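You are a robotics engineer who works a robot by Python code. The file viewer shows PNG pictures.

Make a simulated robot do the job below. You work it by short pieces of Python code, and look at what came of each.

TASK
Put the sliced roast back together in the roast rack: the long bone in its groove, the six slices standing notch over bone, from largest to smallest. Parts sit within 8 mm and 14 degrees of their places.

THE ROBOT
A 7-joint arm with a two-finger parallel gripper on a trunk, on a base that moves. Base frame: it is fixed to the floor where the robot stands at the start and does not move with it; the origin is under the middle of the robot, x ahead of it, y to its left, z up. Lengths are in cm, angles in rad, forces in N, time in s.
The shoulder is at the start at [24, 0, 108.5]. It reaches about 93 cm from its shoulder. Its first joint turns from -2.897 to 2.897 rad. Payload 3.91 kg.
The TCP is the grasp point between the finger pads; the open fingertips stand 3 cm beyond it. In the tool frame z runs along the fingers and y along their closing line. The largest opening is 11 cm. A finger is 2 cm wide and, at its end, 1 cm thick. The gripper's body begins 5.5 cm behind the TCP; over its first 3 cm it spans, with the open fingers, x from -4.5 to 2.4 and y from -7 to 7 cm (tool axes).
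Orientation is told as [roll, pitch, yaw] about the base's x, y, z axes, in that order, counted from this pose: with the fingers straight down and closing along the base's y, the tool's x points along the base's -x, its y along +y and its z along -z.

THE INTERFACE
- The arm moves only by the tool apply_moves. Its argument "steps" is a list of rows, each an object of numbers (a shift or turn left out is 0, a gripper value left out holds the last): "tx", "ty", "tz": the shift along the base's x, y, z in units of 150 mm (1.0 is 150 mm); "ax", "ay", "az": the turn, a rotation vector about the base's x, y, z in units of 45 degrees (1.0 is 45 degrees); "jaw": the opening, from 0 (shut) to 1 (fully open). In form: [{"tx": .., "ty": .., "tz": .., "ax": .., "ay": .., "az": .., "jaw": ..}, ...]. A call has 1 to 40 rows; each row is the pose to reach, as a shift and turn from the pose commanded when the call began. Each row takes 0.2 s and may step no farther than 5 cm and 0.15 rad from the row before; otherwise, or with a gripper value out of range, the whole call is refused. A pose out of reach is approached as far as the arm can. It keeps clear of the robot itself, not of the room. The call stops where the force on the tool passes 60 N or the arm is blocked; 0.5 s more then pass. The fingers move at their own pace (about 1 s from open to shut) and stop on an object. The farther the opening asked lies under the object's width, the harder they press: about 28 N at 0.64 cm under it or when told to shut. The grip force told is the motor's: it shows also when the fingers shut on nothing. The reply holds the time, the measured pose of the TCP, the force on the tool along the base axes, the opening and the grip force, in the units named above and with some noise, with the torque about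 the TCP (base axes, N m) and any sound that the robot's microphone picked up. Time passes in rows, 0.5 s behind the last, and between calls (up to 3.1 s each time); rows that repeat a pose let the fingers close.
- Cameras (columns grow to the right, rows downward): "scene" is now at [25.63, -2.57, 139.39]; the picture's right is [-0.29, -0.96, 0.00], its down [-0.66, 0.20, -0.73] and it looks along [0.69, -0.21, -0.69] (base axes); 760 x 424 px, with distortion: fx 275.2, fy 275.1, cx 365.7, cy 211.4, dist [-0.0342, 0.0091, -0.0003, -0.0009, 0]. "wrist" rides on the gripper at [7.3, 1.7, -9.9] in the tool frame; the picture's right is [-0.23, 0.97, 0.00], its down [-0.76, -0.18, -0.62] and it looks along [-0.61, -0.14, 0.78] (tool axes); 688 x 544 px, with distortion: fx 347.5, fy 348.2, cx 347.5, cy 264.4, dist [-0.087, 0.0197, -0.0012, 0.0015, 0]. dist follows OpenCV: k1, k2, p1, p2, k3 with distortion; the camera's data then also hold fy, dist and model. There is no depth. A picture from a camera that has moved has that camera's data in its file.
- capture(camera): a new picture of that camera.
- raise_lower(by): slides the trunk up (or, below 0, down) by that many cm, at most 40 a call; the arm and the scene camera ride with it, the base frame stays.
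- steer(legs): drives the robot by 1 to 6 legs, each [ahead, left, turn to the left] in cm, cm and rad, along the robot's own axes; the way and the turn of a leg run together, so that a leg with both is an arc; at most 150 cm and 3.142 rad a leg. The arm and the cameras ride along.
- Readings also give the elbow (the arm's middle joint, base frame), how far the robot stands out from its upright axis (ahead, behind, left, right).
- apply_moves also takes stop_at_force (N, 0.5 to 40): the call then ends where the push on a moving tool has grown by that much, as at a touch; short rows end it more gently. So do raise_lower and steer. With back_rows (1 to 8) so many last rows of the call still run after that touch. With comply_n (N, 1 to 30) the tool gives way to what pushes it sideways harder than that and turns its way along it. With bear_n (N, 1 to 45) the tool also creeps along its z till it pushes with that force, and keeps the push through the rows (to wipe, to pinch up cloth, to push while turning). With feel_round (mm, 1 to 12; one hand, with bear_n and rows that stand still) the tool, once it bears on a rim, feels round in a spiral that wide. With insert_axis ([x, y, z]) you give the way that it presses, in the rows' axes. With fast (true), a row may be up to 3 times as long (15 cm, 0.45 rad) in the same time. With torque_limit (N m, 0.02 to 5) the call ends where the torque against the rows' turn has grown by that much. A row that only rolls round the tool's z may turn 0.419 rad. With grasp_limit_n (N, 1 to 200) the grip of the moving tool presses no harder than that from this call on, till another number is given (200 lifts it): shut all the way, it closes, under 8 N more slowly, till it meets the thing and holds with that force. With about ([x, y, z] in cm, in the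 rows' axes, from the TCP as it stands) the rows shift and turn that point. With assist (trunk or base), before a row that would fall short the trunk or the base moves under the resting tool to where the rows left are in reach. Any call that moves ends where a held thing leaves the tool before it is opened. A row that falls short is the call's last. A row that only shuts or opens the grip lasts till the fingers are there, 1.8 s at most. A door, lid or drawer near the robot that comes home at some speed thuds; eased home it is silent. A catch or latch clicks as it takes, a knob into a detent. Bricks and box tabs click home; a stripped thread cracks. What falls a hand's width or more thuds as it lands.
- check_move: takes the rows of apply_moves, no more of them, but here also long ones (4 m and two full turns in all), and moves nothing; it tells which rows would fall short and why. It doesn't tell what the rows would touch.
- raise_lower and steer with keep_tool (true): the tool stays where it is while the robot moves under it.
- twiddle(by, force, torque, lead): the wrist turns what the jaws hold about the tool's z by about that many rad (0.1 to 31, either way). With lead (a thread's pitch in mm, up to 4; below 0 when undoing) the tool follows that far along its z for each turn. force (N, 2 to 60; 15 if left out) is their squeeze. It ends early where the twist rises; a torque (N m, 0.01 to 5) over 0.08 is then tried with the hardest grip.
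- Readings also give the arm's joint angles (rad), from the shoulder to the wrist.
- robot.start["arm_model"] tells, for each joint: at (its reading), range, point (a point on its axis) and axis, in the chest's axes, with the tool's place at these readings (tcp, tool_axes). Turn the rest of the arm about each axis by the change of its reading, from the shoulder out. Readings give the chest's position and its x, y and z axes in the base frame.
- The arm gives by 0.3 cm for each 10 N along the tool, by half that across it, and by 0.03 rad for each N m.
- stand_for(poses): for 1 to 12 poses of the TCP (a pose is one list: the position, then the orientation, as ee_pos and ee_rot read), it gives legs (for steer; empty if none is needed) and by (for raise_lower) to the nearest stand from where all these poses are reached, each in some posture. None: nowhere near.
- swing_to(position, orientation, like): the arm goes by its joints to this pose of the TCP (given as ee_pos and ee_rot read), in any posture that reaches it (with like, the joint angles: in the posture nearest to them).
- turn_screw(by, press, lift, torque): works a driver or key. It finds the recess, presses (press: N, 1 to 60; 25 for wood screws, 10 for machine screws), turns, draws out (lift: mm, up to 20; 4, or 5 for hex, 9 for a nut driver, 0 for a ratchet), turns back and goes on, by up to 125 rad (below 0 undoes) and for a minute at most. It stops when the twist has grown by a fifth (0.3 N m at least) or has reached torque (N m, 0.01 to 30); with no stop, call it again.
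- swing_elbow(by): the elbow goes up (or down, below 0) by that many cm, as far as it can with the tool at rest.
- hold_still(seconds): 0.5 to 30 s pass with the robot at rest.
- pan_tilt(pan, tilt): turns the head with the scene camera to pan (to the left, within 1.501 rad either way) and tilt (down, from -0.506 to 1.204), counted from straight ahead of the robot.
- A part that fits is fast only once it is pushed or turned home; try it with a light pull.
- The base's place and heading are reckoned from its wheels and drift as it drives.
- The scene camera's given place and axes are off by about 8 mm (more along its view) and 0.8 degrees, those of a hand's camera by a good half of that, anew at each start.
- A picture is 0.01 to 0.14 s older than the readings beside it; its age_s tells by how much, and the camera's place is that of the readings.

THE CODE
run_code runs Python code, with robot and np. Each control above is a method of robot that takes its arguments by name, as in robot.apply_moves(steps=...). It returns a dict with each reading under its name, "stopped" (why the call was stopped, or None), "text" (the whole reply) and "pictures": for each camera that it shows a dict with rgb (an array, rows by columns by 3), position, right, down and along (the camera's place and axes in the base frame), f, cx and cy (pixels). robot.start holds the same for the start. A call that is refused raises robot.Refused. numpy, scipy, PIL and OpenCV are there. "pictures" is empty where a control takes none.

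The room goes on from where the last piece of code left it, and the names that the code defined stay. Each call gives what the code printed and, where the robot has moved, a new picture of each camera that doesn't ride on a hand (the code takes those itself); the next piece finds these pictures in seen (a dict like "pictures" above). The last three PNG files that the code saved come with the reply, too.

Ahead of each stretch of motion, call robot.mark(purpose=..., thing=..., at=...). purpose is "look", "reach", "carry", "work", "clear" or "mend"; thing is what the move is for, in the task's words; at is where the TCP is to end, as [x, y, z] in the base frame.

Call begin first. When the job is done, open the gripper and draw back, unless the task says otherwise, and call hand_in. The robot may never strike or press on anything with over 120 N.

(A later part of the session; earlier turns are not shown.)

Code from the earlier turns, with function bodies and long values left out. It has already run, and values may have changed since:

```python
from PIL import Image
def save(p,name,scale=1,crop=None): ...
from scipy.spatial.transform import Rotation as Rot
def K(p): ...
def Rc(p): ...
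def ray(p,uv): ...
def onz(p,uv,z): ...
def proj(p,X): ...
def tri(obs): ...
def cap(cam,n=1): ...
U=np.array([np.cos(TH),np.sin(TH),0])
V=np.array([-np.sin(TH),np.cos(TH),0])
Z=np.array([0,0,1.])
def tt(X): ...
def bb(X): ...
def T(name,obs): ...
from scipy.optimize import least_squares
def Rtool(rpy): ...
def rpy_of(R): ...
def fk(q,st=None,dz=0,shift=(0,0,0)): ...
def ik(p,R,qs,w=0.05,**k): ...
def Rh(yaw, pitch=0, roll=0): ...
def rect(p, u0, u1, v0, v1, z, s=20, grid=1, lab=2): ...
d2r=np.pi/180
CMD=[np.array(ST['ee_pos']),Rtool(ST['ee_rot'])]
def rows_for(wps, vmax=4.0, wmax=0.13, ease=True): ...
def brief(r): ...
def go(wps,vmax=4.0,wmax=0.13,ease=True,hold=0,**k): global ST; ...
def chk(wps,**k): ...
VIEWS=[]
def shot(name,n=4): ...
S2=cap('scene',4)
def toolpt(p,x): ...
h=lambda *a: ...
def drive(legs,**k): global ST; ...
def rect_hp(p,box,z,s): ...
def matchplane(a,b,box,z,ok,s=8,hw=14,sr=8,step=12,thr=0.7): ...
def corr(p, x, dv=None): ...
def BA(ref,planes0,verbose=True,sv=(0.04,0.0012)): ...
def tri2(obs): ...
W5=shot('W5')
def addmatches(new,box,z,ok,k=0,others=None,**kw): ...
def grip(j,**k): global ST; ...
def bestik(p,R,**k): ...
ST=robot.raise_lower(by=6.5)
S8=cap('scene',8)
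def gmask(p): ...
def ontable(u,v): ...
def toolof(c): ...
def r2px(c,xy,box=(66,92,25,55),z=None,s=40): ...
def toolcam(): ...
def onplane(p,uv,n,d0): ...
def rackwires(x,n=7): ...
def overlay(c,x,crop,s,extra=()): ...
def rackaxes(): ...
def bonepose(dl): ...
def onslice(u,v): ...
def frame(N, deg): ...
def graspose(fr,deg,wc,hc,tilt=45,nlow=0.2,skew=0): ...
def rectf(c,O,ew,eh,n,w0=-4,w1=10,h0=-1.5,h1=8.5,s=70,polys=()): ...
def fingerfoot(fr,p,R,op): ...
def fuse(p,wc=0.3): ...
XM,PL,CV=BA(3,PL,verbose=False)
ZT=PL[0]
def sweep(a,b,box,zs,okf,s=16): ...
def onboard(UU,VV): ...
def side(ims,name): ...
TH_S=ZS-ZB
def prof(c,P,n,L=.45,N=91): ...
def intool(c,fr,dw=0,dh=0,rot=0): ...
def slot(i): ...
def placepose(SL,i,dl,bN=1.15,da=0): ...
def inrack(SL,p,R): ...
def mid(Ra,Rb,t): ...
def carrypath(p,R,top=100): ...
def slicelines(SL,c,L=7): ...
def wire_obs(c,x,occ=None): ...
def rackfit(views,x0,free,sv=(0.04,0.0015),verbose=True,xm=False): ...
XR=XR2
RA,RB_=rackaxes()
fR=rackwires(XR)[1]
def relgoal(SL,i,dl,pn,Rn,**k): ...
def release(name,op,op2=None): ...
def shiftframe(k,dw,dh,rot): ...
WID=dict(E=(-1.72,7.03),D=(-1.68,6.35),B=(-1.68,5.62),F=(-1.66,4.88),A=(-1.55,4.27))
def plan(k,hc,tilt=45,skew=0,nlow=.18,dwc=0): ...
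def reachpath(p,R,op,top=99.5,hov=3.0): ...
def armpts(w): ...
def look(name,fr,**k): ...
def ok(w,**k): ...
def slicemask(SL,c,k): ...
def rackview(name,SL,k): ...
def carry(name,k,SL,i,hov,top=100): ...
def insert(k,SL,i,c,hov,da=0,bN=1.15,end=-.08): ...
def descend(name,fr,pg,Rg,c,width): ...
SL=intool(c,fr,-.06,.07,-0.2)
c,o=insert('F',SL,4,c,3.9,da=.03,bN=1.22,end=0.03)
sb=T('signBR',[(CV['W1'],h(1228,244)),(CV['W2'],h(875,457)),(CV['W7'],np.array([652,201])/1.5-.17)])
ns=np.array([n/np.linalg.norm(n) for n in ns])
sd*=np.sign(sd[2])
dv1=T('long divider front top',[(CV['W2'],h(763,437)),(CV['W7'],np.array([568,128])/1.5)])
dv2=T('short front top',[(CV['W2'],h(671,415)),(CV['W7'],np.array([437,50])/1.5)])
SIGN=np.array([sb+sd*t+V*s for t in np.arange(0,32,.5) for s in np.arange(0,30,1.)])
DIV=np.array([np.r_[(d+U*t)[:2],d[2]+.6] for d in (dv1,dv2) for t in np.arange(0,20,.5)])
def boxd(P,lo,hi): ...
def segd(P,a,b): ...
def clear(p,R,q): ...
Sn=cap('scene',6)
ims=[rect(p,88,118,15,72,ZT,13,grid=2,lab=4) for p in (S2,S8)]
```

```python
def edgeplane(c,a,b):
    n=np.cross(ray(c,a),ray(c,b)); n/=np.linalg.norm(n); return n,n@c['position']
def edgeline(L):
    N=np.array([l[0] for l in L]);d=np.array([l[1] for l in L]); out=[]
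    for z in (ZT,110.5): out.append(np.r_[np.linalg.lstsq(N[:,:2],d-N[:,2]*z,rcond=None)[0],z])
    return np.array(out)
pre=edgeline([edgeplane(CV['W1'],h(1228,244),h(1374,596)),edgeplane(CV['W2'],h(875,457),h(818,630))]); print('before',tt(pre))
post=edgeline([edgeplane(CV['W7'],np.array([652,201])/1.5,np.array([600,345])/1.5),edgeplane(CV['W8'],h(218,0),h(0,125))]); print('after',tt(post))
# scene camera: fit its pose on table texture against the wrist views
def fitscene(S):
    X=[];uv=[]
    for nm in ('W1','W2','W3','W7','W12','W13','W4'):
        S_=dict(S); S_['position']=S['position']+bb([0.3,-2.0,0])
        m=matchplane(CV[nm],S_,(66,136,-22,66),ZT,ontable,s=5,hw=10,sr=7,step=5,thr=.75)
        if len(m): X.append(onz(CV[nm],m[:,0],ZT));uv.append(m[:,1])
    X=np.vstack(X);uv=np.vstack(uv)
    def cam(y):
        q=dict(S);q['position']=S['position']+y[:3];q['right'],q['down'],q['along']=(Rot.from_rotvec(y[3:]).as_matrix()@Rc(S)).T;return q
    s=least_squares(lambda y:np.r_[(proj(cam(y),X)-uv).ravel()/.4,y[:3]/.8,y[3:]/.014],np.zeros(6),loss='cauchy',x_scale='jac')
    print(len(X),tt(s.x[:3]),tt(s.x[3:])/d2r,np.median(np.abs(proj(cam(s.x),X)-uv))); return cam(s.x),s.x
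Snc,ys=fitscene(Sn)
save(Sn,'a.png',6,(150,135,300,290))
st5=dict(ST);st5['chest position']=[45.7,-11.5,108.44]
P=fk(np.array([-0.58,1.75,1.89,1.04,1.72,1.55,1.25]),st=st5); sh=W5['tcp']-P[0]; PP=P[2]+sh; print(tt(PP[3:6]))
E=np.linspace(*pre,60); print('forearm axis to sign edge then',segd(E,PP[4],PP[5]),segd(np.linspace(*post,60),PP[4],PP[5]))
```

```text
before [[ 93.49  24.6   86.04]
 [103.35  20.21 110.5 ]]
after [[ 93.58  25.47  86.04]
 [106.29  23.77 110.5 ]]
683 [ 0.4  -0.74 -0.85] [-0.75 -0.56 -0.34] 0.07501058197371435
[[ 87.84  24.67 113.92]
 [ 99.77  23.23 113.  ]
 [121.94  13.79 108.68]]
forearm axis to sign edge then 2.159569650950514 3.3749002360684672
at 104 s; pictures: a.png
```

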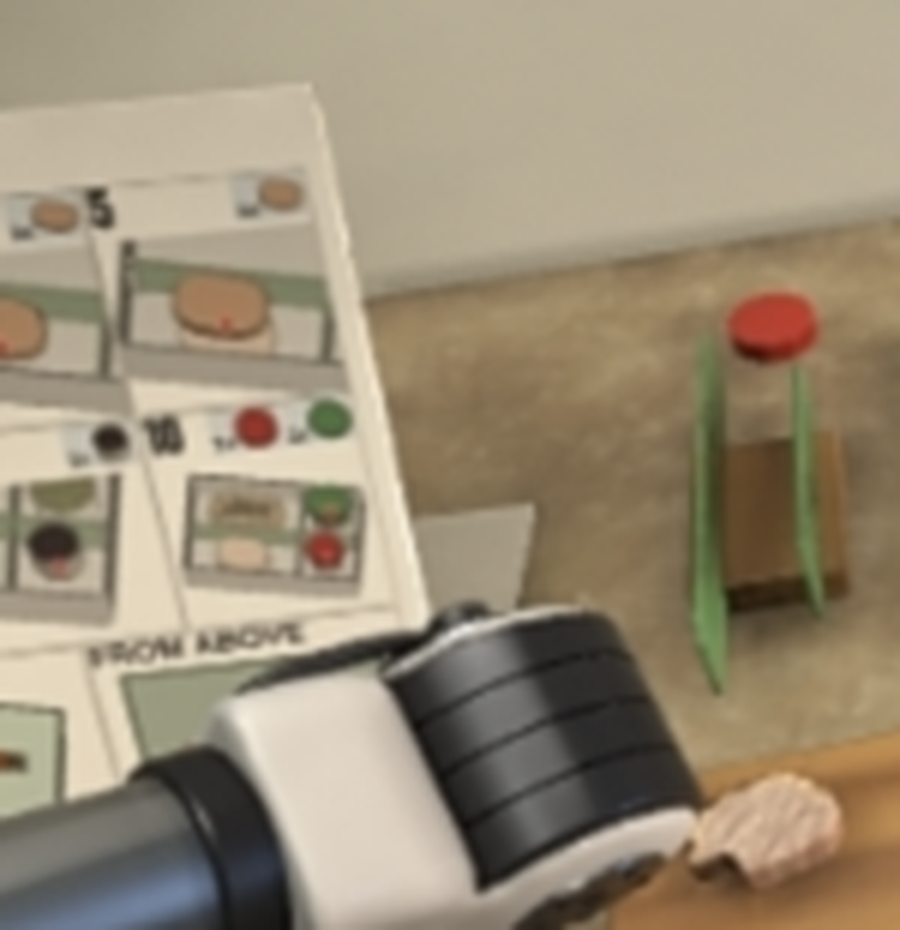

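```python
Ls=[edgeplane(CV['W7'],np.array([652,201])/1.5,np.array([600,345])/1.5),edgeplane(CV['W8'],h(218,0),h(0,125)),edgeplane(Snc,(201.6,148.8),(221,237))]
d=ray(Snc,(201.6,148.8))
for n,dd in Ls[:2]:
    t=(dd-n@Snc['position'])/(n@d); print('top',tt(Snc['position']+t*d),abs(n@d))
print(tt(edgeline(Ls)), tt(edgeline([Ls[0],Ls[2]])))
top=Snc['position']+d*(Ls[0][1]-Ls[0][0]@Snc['position'])/(Ls[0][0]@d); sb=bb([93.6,25.5,ZT]); sv=bb([np.sin(6.3*d2r),np.cos(6.3*d2r),0])
print('then',segd(np.linspace(sb,top,60),PP[4],PP[5]))
SIGN=np.array([sb+(top-sb)*t+sv*s for t in np.linspace(0,1,60) for s in np.arange(0,30,1.)])
def clear(p,R,q):
    P=fk(q)[2]; L=(SIGN-p)@R; D=(DIV-p)@R
    return np.array([boxd(L,(-2.6,-7,-11.5),(2.6,7,-5.3)),segd(SIGN,p-11*R[:,2],P[5]),segd(SIGN,P[4],P[5]),boxd(D,(-2.6,-7,-11.5),(2.6,7,-5.3)),boxd(D,(-4.6,-3.5,-12),(0,3.5,-7.5))])
for tilt,skew in [(45,3),(40,0),(36,0),(36,-5),(32,0),(30,0)]:
    fr,pg,Rg=plan('A',2.5,tilt=tilt,skew=skew); q=np.array([-.8,1.6,1.8,1.4,1,1.8,2.])
    for dz in (0,3):
        q,e=ik(pg+dz*Z,Rg,q); print(tilt,skew,dz,q,round(e,2),clear(pg+dz*Z,Rg,q),tt(fk(q)[2][5]))
    SLt=(Rg.T@(fr[0]-pg),Rg.T@np.array([fr[1],fr[2],Z]).T); pp,Rp=placepose(SLt,5,0.2); print('   camera at placing',tt(pp+Rp@[7.4,1.8,-10.2]),'rail low',tt(pp+Rp@[2.4,7,-5.5]))
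```

```text
top [107.52  23.58 112.88] 0.8279793799268955
top [107.61  23.61 112.83] 0.1976705868553443
[[ 93.57  25.41  86.04]
 [106.29  23.75 110.5 ]] [[ 93.53  25.34  86.04]
 [106.28  23.74 110.5 ]]
then 3.1958198440637466
45 3 0 [-0.82  1.53  1.77  1.28  0.97  1.91  2.28] 0.0 [2.19 5.1  4.55 1.64 1.26] [103.5   19.03 104.98]
45 3 3 [-0.83  1.57  1.74  1.3   0.93  1.94  2.26] 0.0 [3.44 5.11 5.   4.28 4.25] [103.5   19.03 107.98]
   camera at placing [73.47 18.55 92.54] rail low [69.05 25.94 92.48]
40 0 0 [-0.84  1.56  1.77  1.37  1.03  1.86  2.3 ] 0.0 [3.06 6.52 6.3  2.42 2.11] [102.27  17.78 106.3 ]
40 0 3 [-0.85  1.6   1.74  1.38  0.99  1.89  2.28] 0.0 [4.29 6.84 6.83 5.01 5.11] [102.27  17.78 109.3 ]
   camera at placing [73.62 18.29 91.3 ] rail low [69.2  25.63 92.11]
36 0 0 [-0.87  1.58  1.76  1.44  1.06  1.8   2.27] 0.0 [4.   7.41 7.37 3.01 2.76] [100.99  17.39 107.26]
36 0 3 [-0.88  1.62  1.73  1.45  1.02  1.83  2.26] 0.0 [5.25 7.97 7.97 5.56 5.76] [100.99  17.39 110.26]
   camera at placing [73.61 18.19 90.22] rail low [69.18 25.46 91.5 ]
36 -5 0 [-0.85  1.59  1.77  1.43  1.08  1.83  2.34] 0.0 [3.71 8.32 8.15 3.05 2.76] [101.28  16.29 107.26]
36 -5 3 [-0.86  1.63  1.74  1.44  1.04  1.86  2.32] 0.0 [4.81 8.75 8.74 5.59 5.76] [101.28  16.29 110.26]
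   camera at placing [73.7  18.18 90.37] rail low [69.4  25.43 92.1 ]
32 0 0 [-0.9   1.6   1.76  1.5   1.1   1.74  2.25] 0.0 [4.97 8.55 8.55 3.6  3.38] [ 99.66  16.98 108.12]
32 0 3 [-0.91  1.64  1.72  1.51  1.06  1.78  2.23] 0.0 [6.24 9.27 9.27 6.11 6.38] [ 99.66  16.98 111.12]
   camera at placing [73.61 18.16 89.13] rail low [69.16 25.32 90.87]
30 0 0 [-0.92  1.61  1.75  1.54  1.12  1.72  2.24] 0.0 [5.47 9.18 9.18 3.9  3.67] [ 98.97  16.77 108.51]
30 0 3 [-0.92  1.65  1.72  1.55  1.08  1.75  2.22] 0.0 [6.73 9.96 9.96 6.39 6.67] [ 98.97  16.77 111.51]
   camera at placing [73.61 18.17 88.58] rail low [69.16 25.27 90.56]
at 104 s; pictures: none, as the robot has not moved
```

```python
def pathclear(w,**k):
    rows,_=rows_for(w,**k); q=np.array(ST['joint angles']); o=[]
    for r_ in rows:
        p=CMD[0]+15*np.array([r_['tx'],r_['ty'],r_['tz']]); R=Rot.from_rotvec(np.array([r_['ax'],r_['ay'],r_['az']])*np.pi/4).as_matrix()@CMD[1]
        q,e=ik(p,R,q); o.append(clear(p,R,q))
    o=np.array(o).min(0); print('least clearance',o); return o
fr,pg,Rg=plan('A',2.6,tilt=38,skew=1.5)
w=reachpath(pg,Rg,7.0,top=98.0); w[1]=(w[1][0]-1.5*V,w[1][1],w[1][2]); w[0]=(w[0][0]-2*V,w[0][1],w[0][2])
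o=pathclear(w,vmax=[4,4,2.5])
if o[0]>2.5 and min(o[1:3])>6.3 and ok(w,vmax=[4,4,2.5]):
    robot.mark(purpose='reach',thing='smallest slice',at=pg.tolist())
    go(w,vmax=[4,4,2.5]); c=look('A1',fr)
    print(clear(np.array(ST['ee_pos']),Rtool(ST['ee_rot']),np.array(ST['joint angles'])))
    S10=cap('scene',4); save(S10,'s.png',6,(150,120,350,300))
```

```text
least clearance [4.84 7.07 7.07 5.24 5.44]
t 107.2 stop None tcp [89.68 14.06 93.59] err [ 0.03  0.1  -0.05] [-0.14 -0.    0.06] F [1.12 0.19 0.  ] open 7.06 0.0 
  q [-0.86  1.68  1.79  1.42  0.93  1.81  2.28] elbow [ 69.13  33.14 116.31] chest z 113.11
  > joints allow a turn about the tool's z of: [0.698, -5.585]
[4.76 6.93 6.93 5.18 5.39]
at 107 s; pictures: scene, a.png, s.png
```

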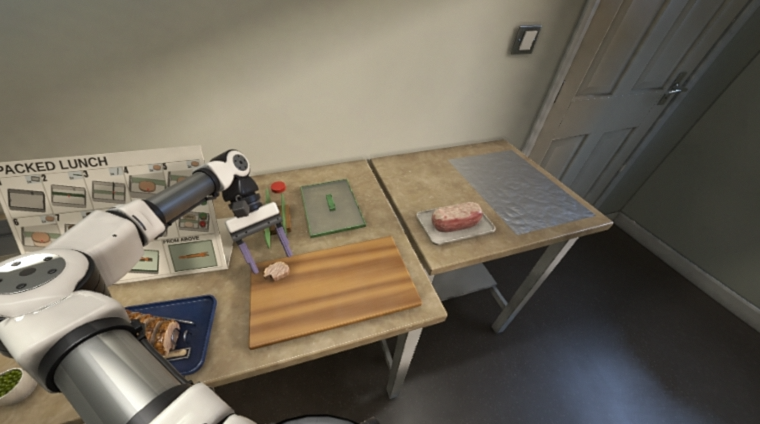

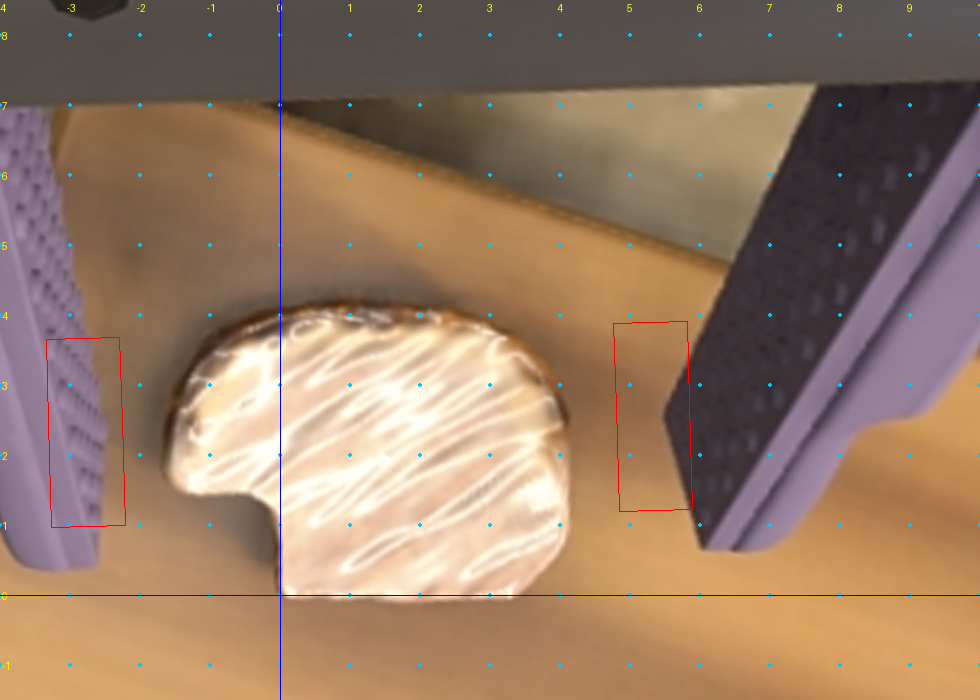

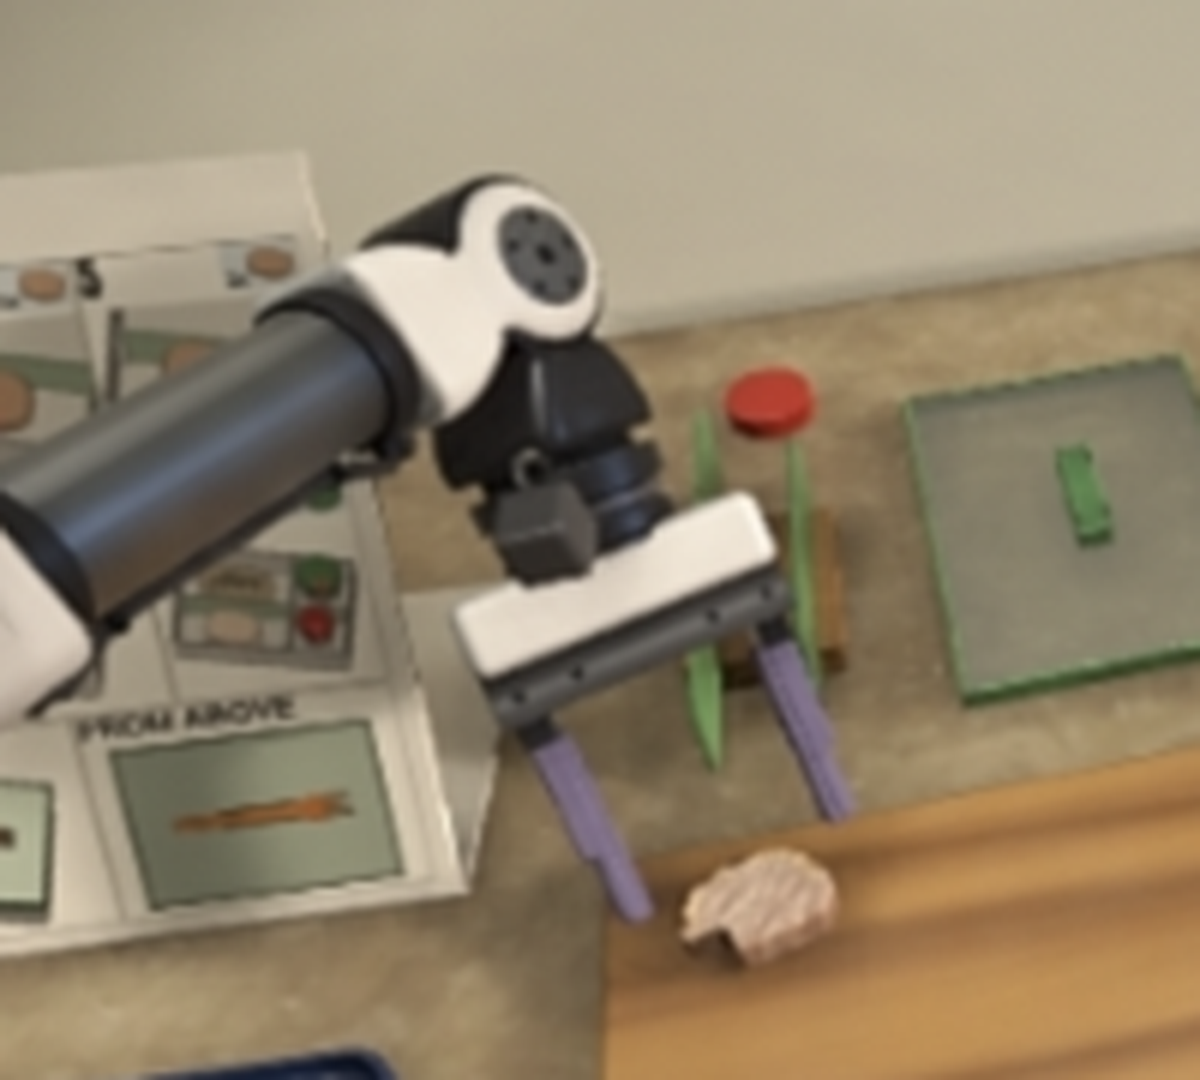

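```python
shiftframe('A',-.03,-.05,0); WID['A']=(-1.59,4.15); fr,pg,Rg=plan('A',2.68,tilt=38,skew=2)
c=descend('A2',fr,pg,Rg,c,5.7)
print(clear(np.array(ST['ee_pos']),Rtool(ST['ee_rot']),np.array(ST['joint angles'])))
S11=cap('scene',4); save(S11,'s.png',6,(150,120,350,300))
```

```text
t 108.9 stop None tcp [89.62 13.98 90.64] err [-0.06 -0.01 -0.03] [-0.22 -0.05  0.25] F [-0.06 -0.36  0.3 ] open 7.06 0.1 
  q [-0.86  1.63  1.81  1.41  0.97  1.78  2.28] elbow [ 69.35  32.96 114.58] chest z 113.14
  > joints allow a turn about the tool's z of: [0.698, -5.585]
t 109.7 stop None tcp [89.62 13.98 90.6 ] err [-0.06 -0.01 -0.07] [-0.14 -0.02  0.17] F [0.4  1.28 1.  ] open 5.9 28.1 
  q [-0.86  1.63  1.81  1.41  0.97  1.78  2.28] elbow [ 69.35  32.96 114.58] chest z 113.14
  > mean force: [-0.01, 0.05, 0.27]
  > joints allow a turn about the tool's z of: [0.698, -5.585]
low corner over board 0.16548954246245273
[3.63 6.45 6.4  2.61 2.41]
at 110 s; pictures: scene, a.png, s.png
```

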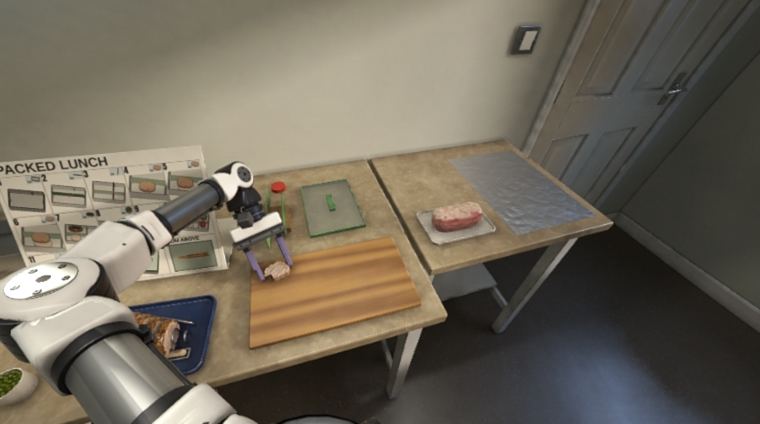

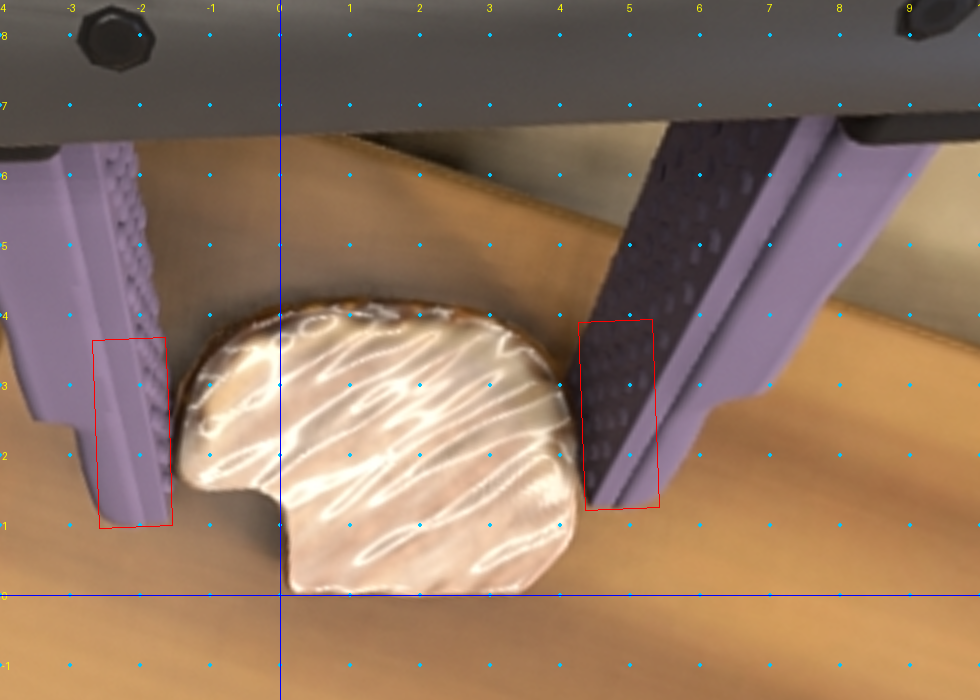

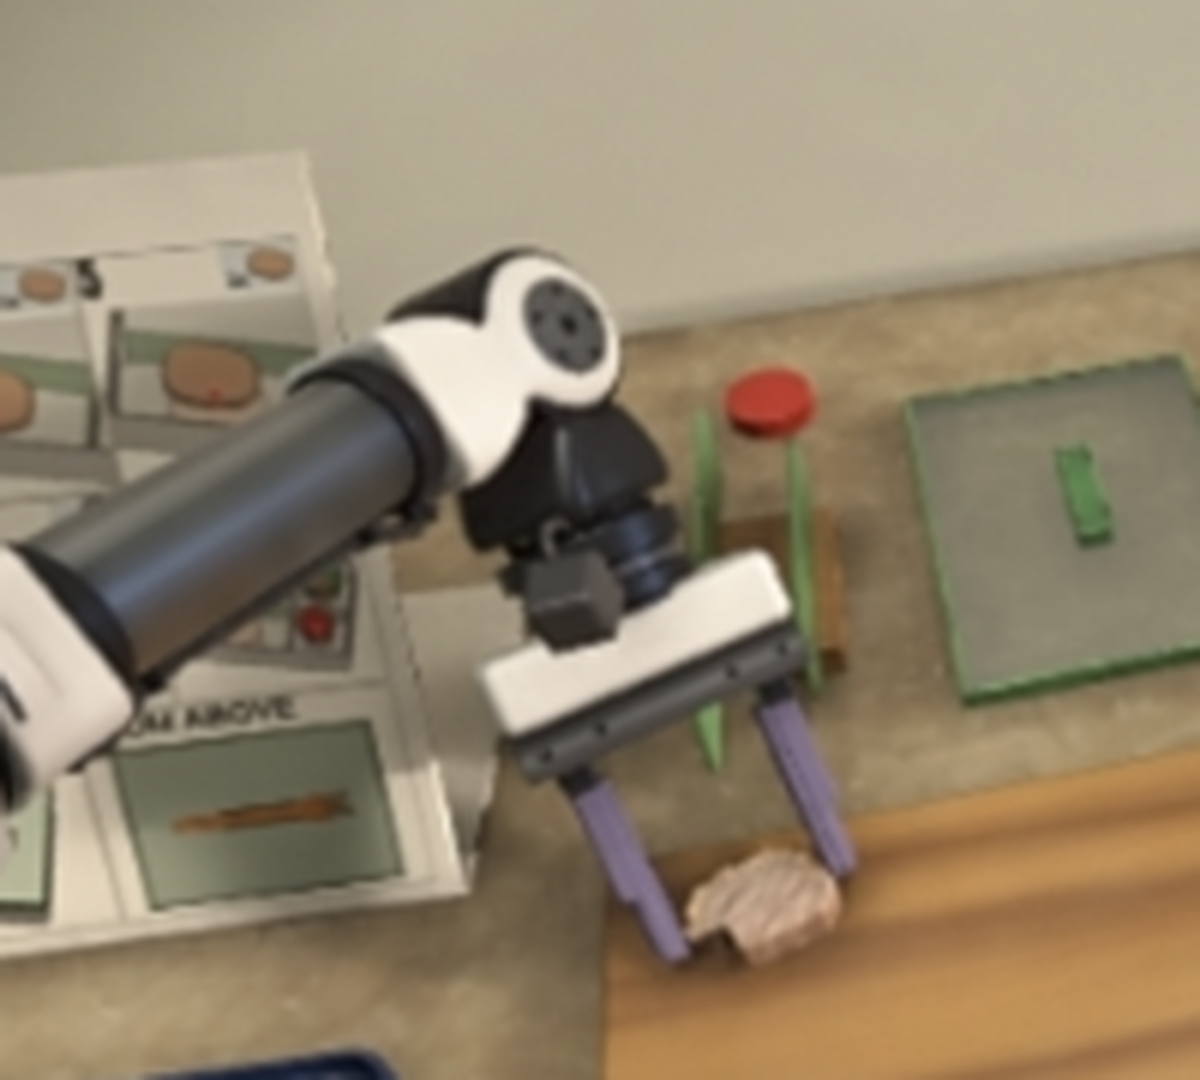

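```python
SL=intool(c,fr,.12,.01,-0.2)
w=carrypath(*placepose(SL,5,3.5),97.0); armpts(w); o=pathclear(w,vmax=[2,4,4,3.5,1.5])
if o[0]>2.5 and min(o[1:3])>6.2:
    c=carry('smallest slice','A',SL,5,3.5,top=97.0)
```

```text
[-0.86  1.68  1.78  1.42  0.93  1.82  2.27] 0.0 elbow [ 69.27  32.96 116.19] wrist [101.61  18.05 109.84]
[-1.08  1.84  1.76  1.78  1.12  1.59  1.9 ] 0.0 elbow [ 62.86  37.05 122.07] wrist [ 93.04  18.63 114.39]
[-1.29  2.02  1.75  2.3   1.77  1.61  0.9 ] 0.0 elbow [ 55.78  38.44 128.1 ] wrist [ 78.54  14.04 114.1 ]
[-1.26  1.99  1.94  2.42  2.05  1.78  0.5 ] 0.0 elbow [ 56.52  38.76 126.76] wrist [ 74.32  13.59 107.82]
[-1.27  1.97  1.99  2.41  2.1   1.76  0.5 ] 0.0 elbow [ 56.41  39.15 125.94] wrist [ 74.32  14.59 106.32]
least clearance [4.21 6.72 6.72 3.81 3.9 ]
t 113.9 stop None tcp [76.62 30.55 93.66] err [ 0.01 -0.04 -0.05] [ 0.02 -0.16 -0.09] F [-0.45  0.02 -0.6 ] open 5.9 28.1 
  q [-1.28  1.95  1.97  2.41  2.12  1.79  0.51] elbow [ 56.05  39.78 125.19] chest z 113.05
  > joints allow a turn about the tool's z of: [2.618, -3.665]
slot -5.509234602781673
edges 0 a0 shift 0.0 cam shift [0. 0. 0.]
by readings (array([-5.5 ,  1.15,  3.48]), array([ 0.12, -0.06,  0.09]))
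at 114 s; pictures: scene, a.png
```

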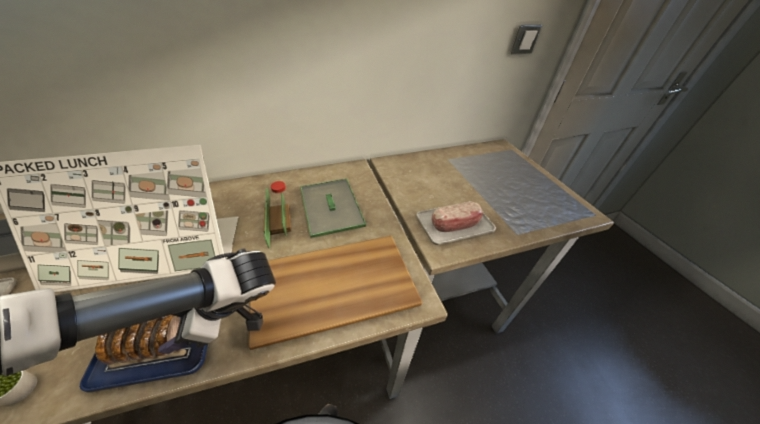

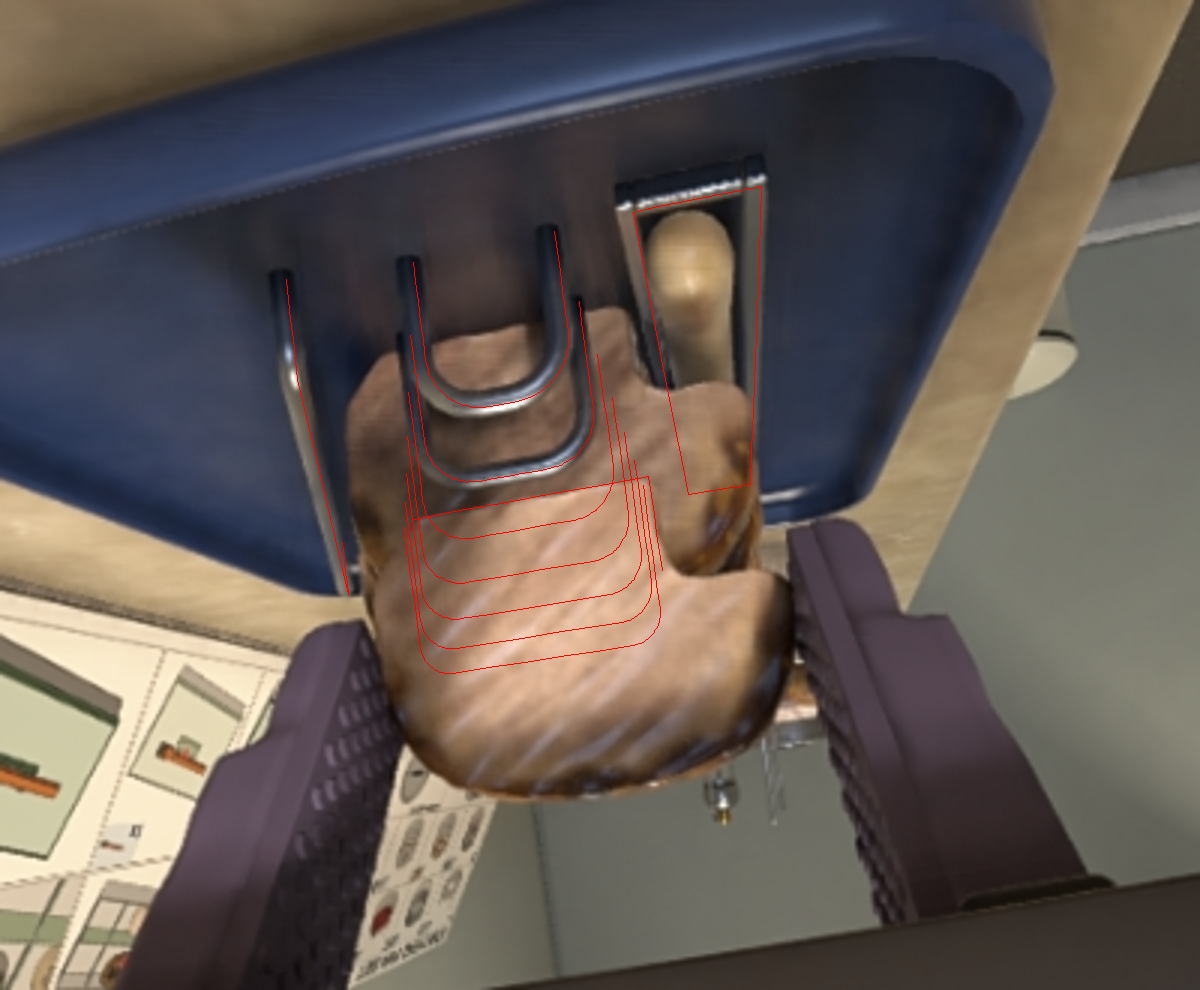

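```python
c,o=insert('A',SL,5,c,3.5,da=.04,bN=1.22,end=0.22)
if o[2]<0.55:
    p0,R0=CMD[0].copy(),CMD[1].copy()
    Re=Rh(84*d2r,-25*d2r); pe=bb([78,29,101])
    robot.mark(purpose='clear',thing='smallest slice',at=pe.tolist())
    grip(6.6/11)
    go([(p0-2.2*R0[:,2]+.6*Z,R0,6.6/11),(p0-4*R0[:,2]+3*Z,R0,.75),(pe,Re,1.0)],vmax=[1.5,2.5,3])
    p=shot('A5',6);p['stand']=3;fuse(p); cF=corr(p,XM); overlay(cF,XR,(150,0,550,330),3).save('b.png')
    SF=cap('scene',6); save(SF,'s.png',7,(60,270,240,400))
```

```text
t 116.0 stop None tcp [76.68 30.73 90.38] err [-0.02  0.12 -0.07] [ 0.13 -0.18 -0.1 ] F [ 0.36  0.17 -0.2 ] open 5.9 28.4 
  q [-1.24  1.89  2.06  2.38  2.19  1.78  0.47] elbow [ 57.48  39.88 122.89] chest z 113.05
  > joints allow a turn about the tool's z of: [2.618, -3.665]
edges 0 a0 shift 0.0 cam shift [0. 0. 0.]
by readings (array([-5.37,  1.24,  0.17]), array([ 0.06, -0.07,  0.08]))
t 116.7 stop None tcp [76.69 30.74 90.42] err [-0.01  0.12 -0.03] [ 0.13 -0.29 -0.17] F [0.37 0.39 0.7 ] open 6.59 0.0 
  q [-1.24  1.89  2.06  2.38  2.19  1.78  0.47] elbow [ 57.48  39.88 122.89] chest z 113.05
  > mean force: [-0.25, 0.23, -0.05]
  > joints allow a turn about the tool's z of: [2.618, -3.665]
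t 118.8 stop None tcp [ 77.88  29.14 101.05] err [-0.12  0.14  0.05] [-0.11 -0.35 -0.17] F [0.64 0.29 0.9 ] open 10.98 0.0 
  q [-1.53  1.91  1.53  2.28  1.64  1.63  0.93] elbow [ 47.8   41.67 125.73] chest z 113.34
  > joints allow a turn about the tool's z of: [1.92, -3.84]
at 119 s; pictures: scene, a.png, b.png, s.png
```

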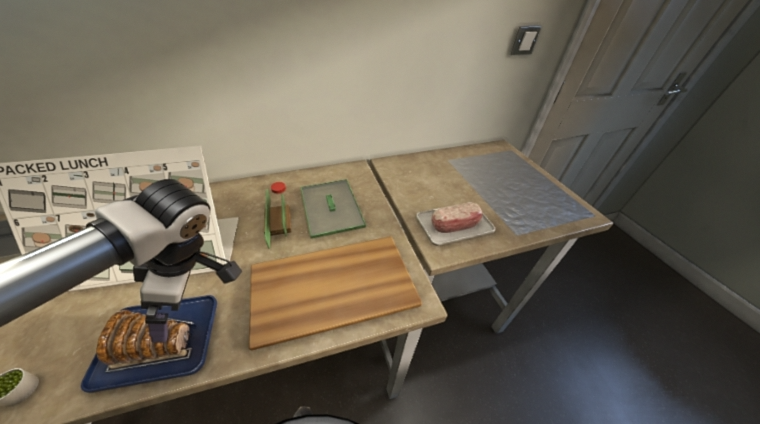

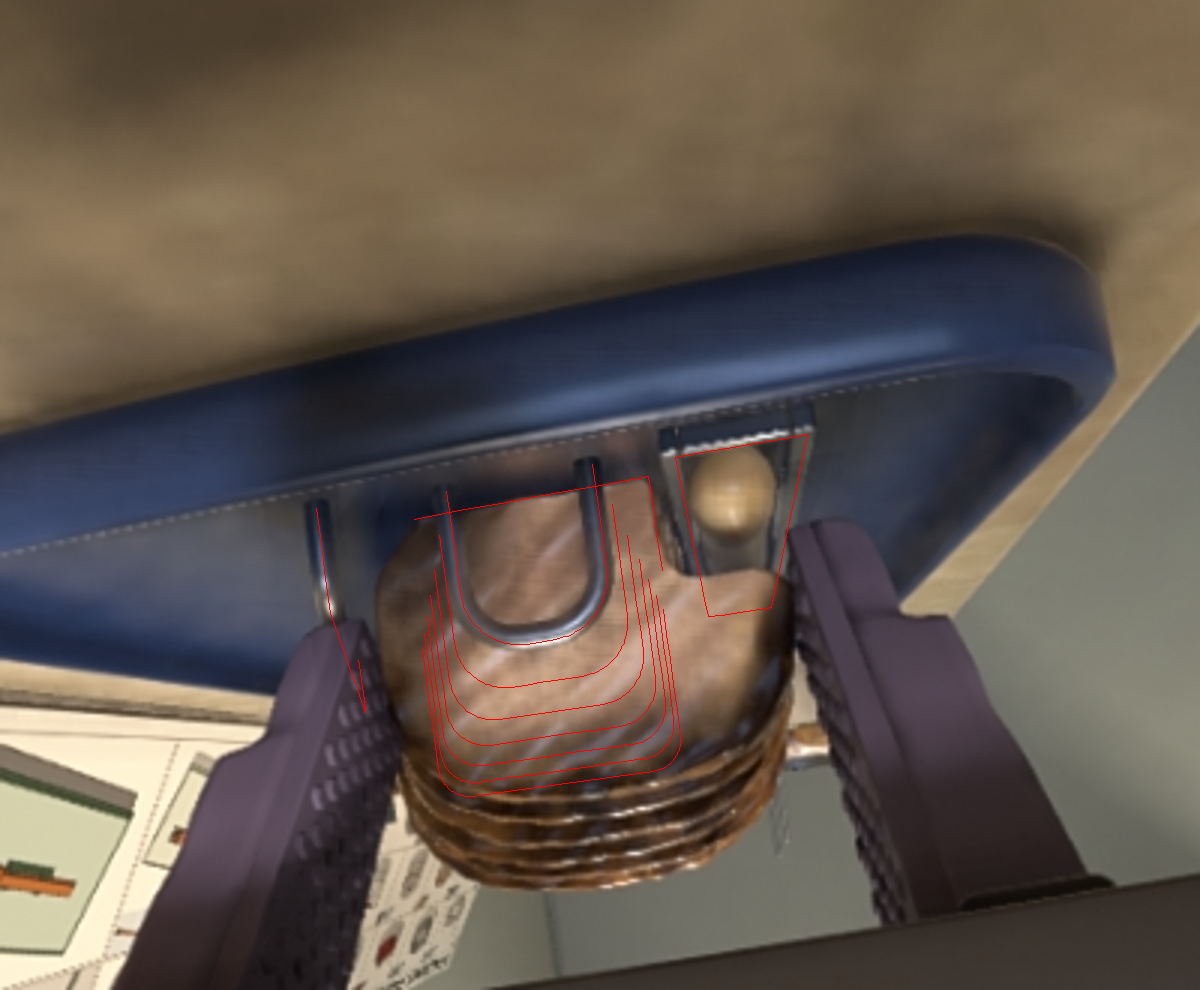

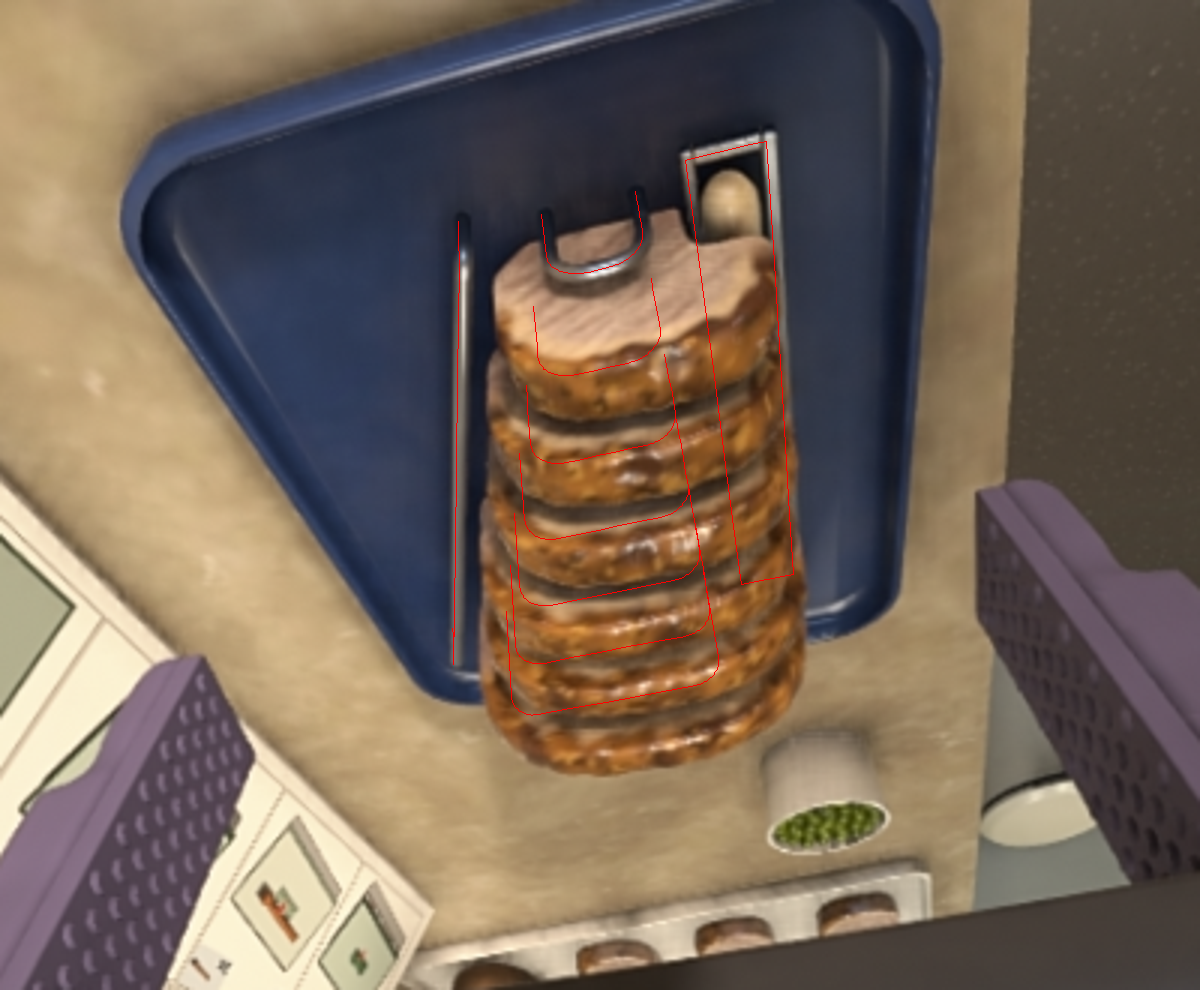

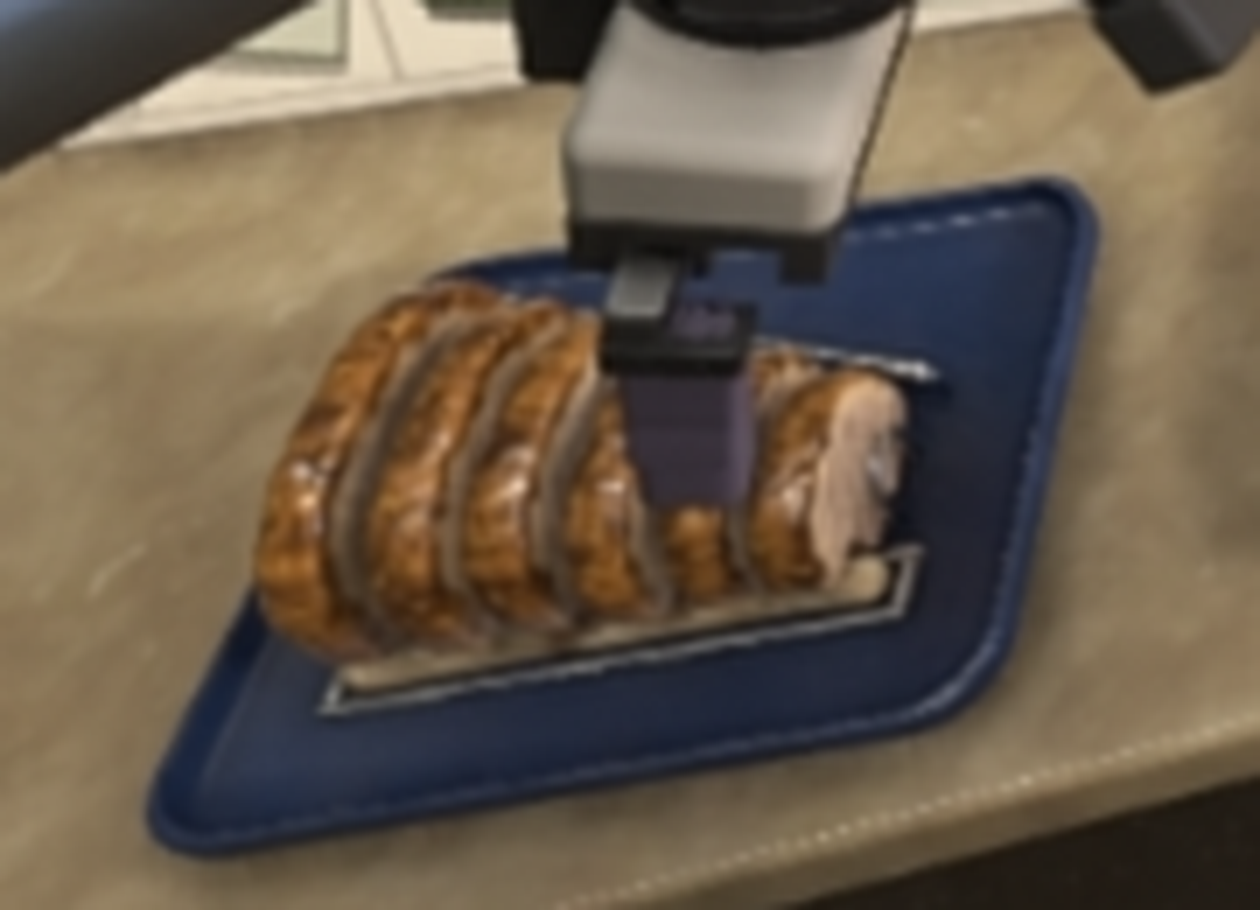

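```python
pe=bb([78,20,109]); w=[(pe,Rh(84*d2r,-15*d2r),1.0)]
if ok(w):
    robot.mark(purpose='clear',thing='roast rack',at=pe.tolist()); go(w)
p=shot('Z',6);p['stand']=3;fuse(p); cZ=corr(p,XM)
# each slice's free face, seen just after its release, in rack coordinates (bone centre at 0)
ims=[]
for i,nm in enumerate(['W18','E5','D5','B5','F5','A5']):
    v=[x for x in VIEWS if x['name']==nm][0]
    ims.append(rectf(corr(v,XM),fR([slot(i)+TH_S/2,0,0.1]),RB_,Z,TH_S,-2,10,-1,8,42))
side(ims[:3],'a.png');side(ims[3:],'b.png')
SF=cap('scene',6)
a=Image.fromarray(SF['rgb']).crop((60,270,240,400)).resize((900,650),Image.LANCZOS); b=overlay(cZ,XR,(230,60,450,280),3); side([a,b],'c.png')
```

```text
t 120.1 stop None tcp [ 78.    20.18 108.93] err [-0.    0.18 -0.07] [-0.1   0.07  0.07] F [ 0.01 -0.98 -0.1 ] open 10.98 0.0 
  q [-1.42  1.97  1.27  2.22  1.27  1.73  0.83] elbow [ 51.6   39.84 127.74] chest z 113.0
  > joints allow a turn about the tool's z of: [2.094, -0.175]
at 120 s; pictures: scene, a.png, b.png, c.png
```

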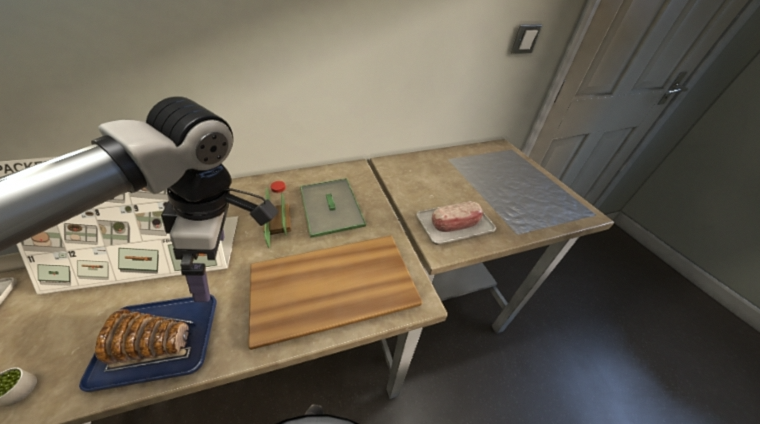

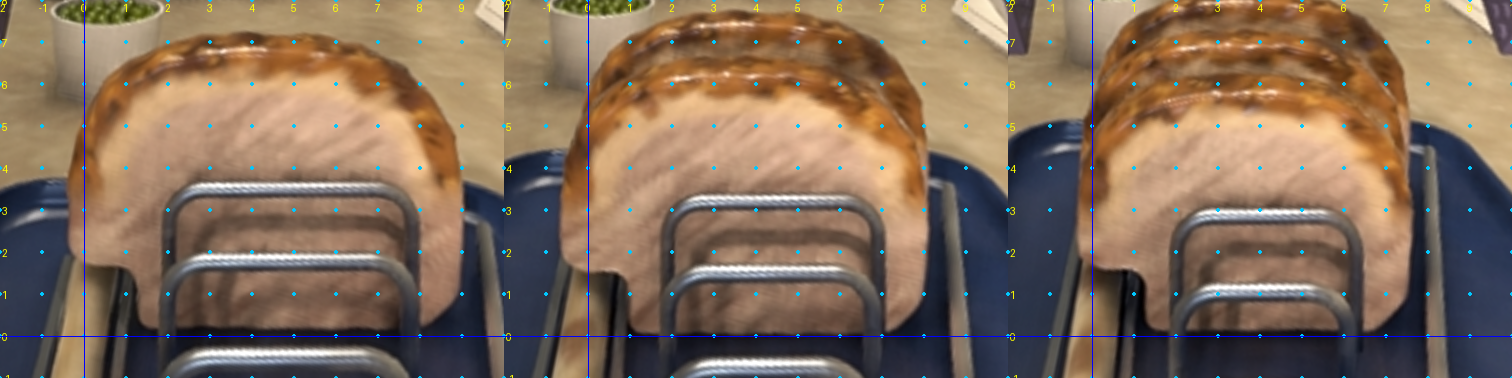

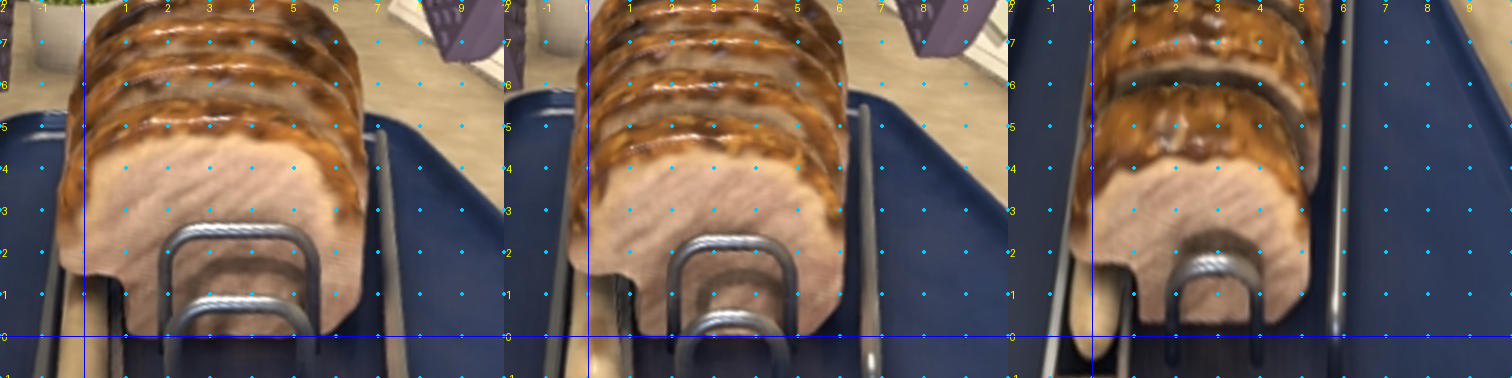

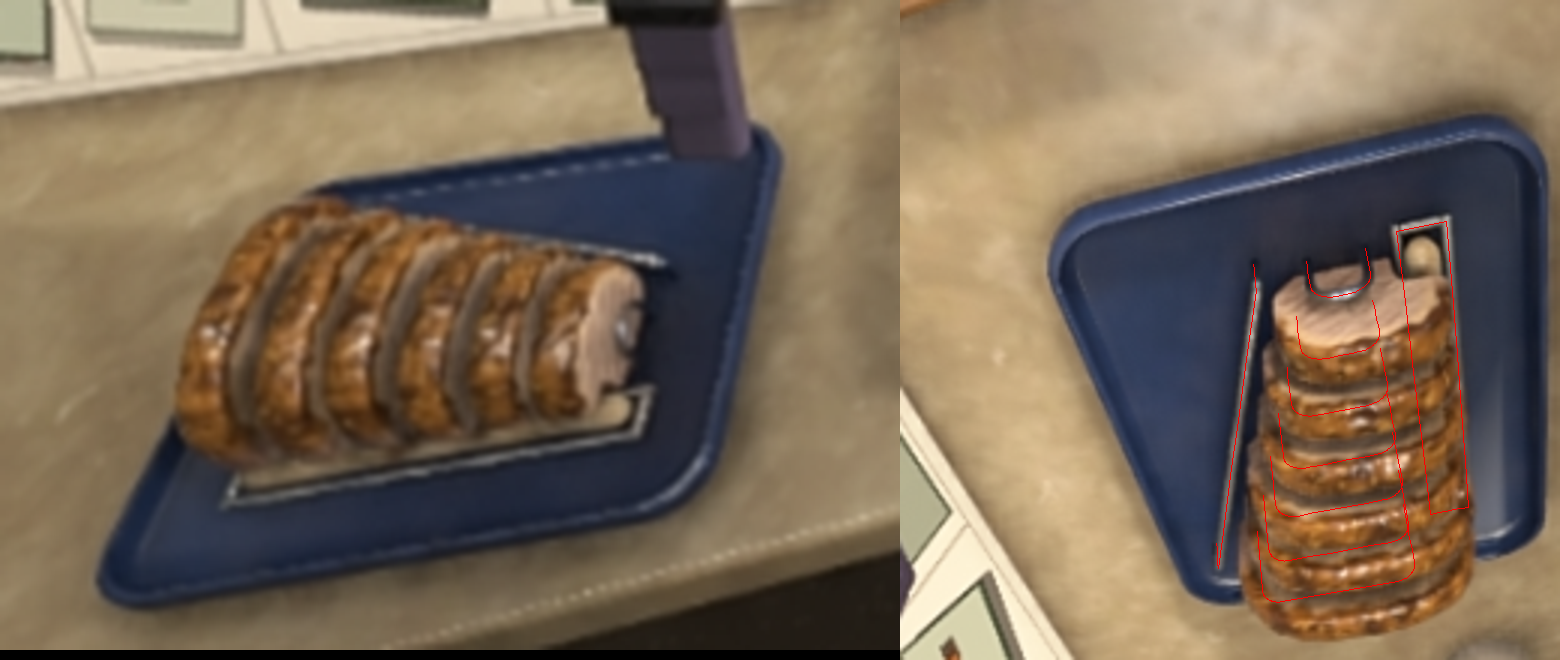

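Request:
hand_in()

```text
Handed in.
```

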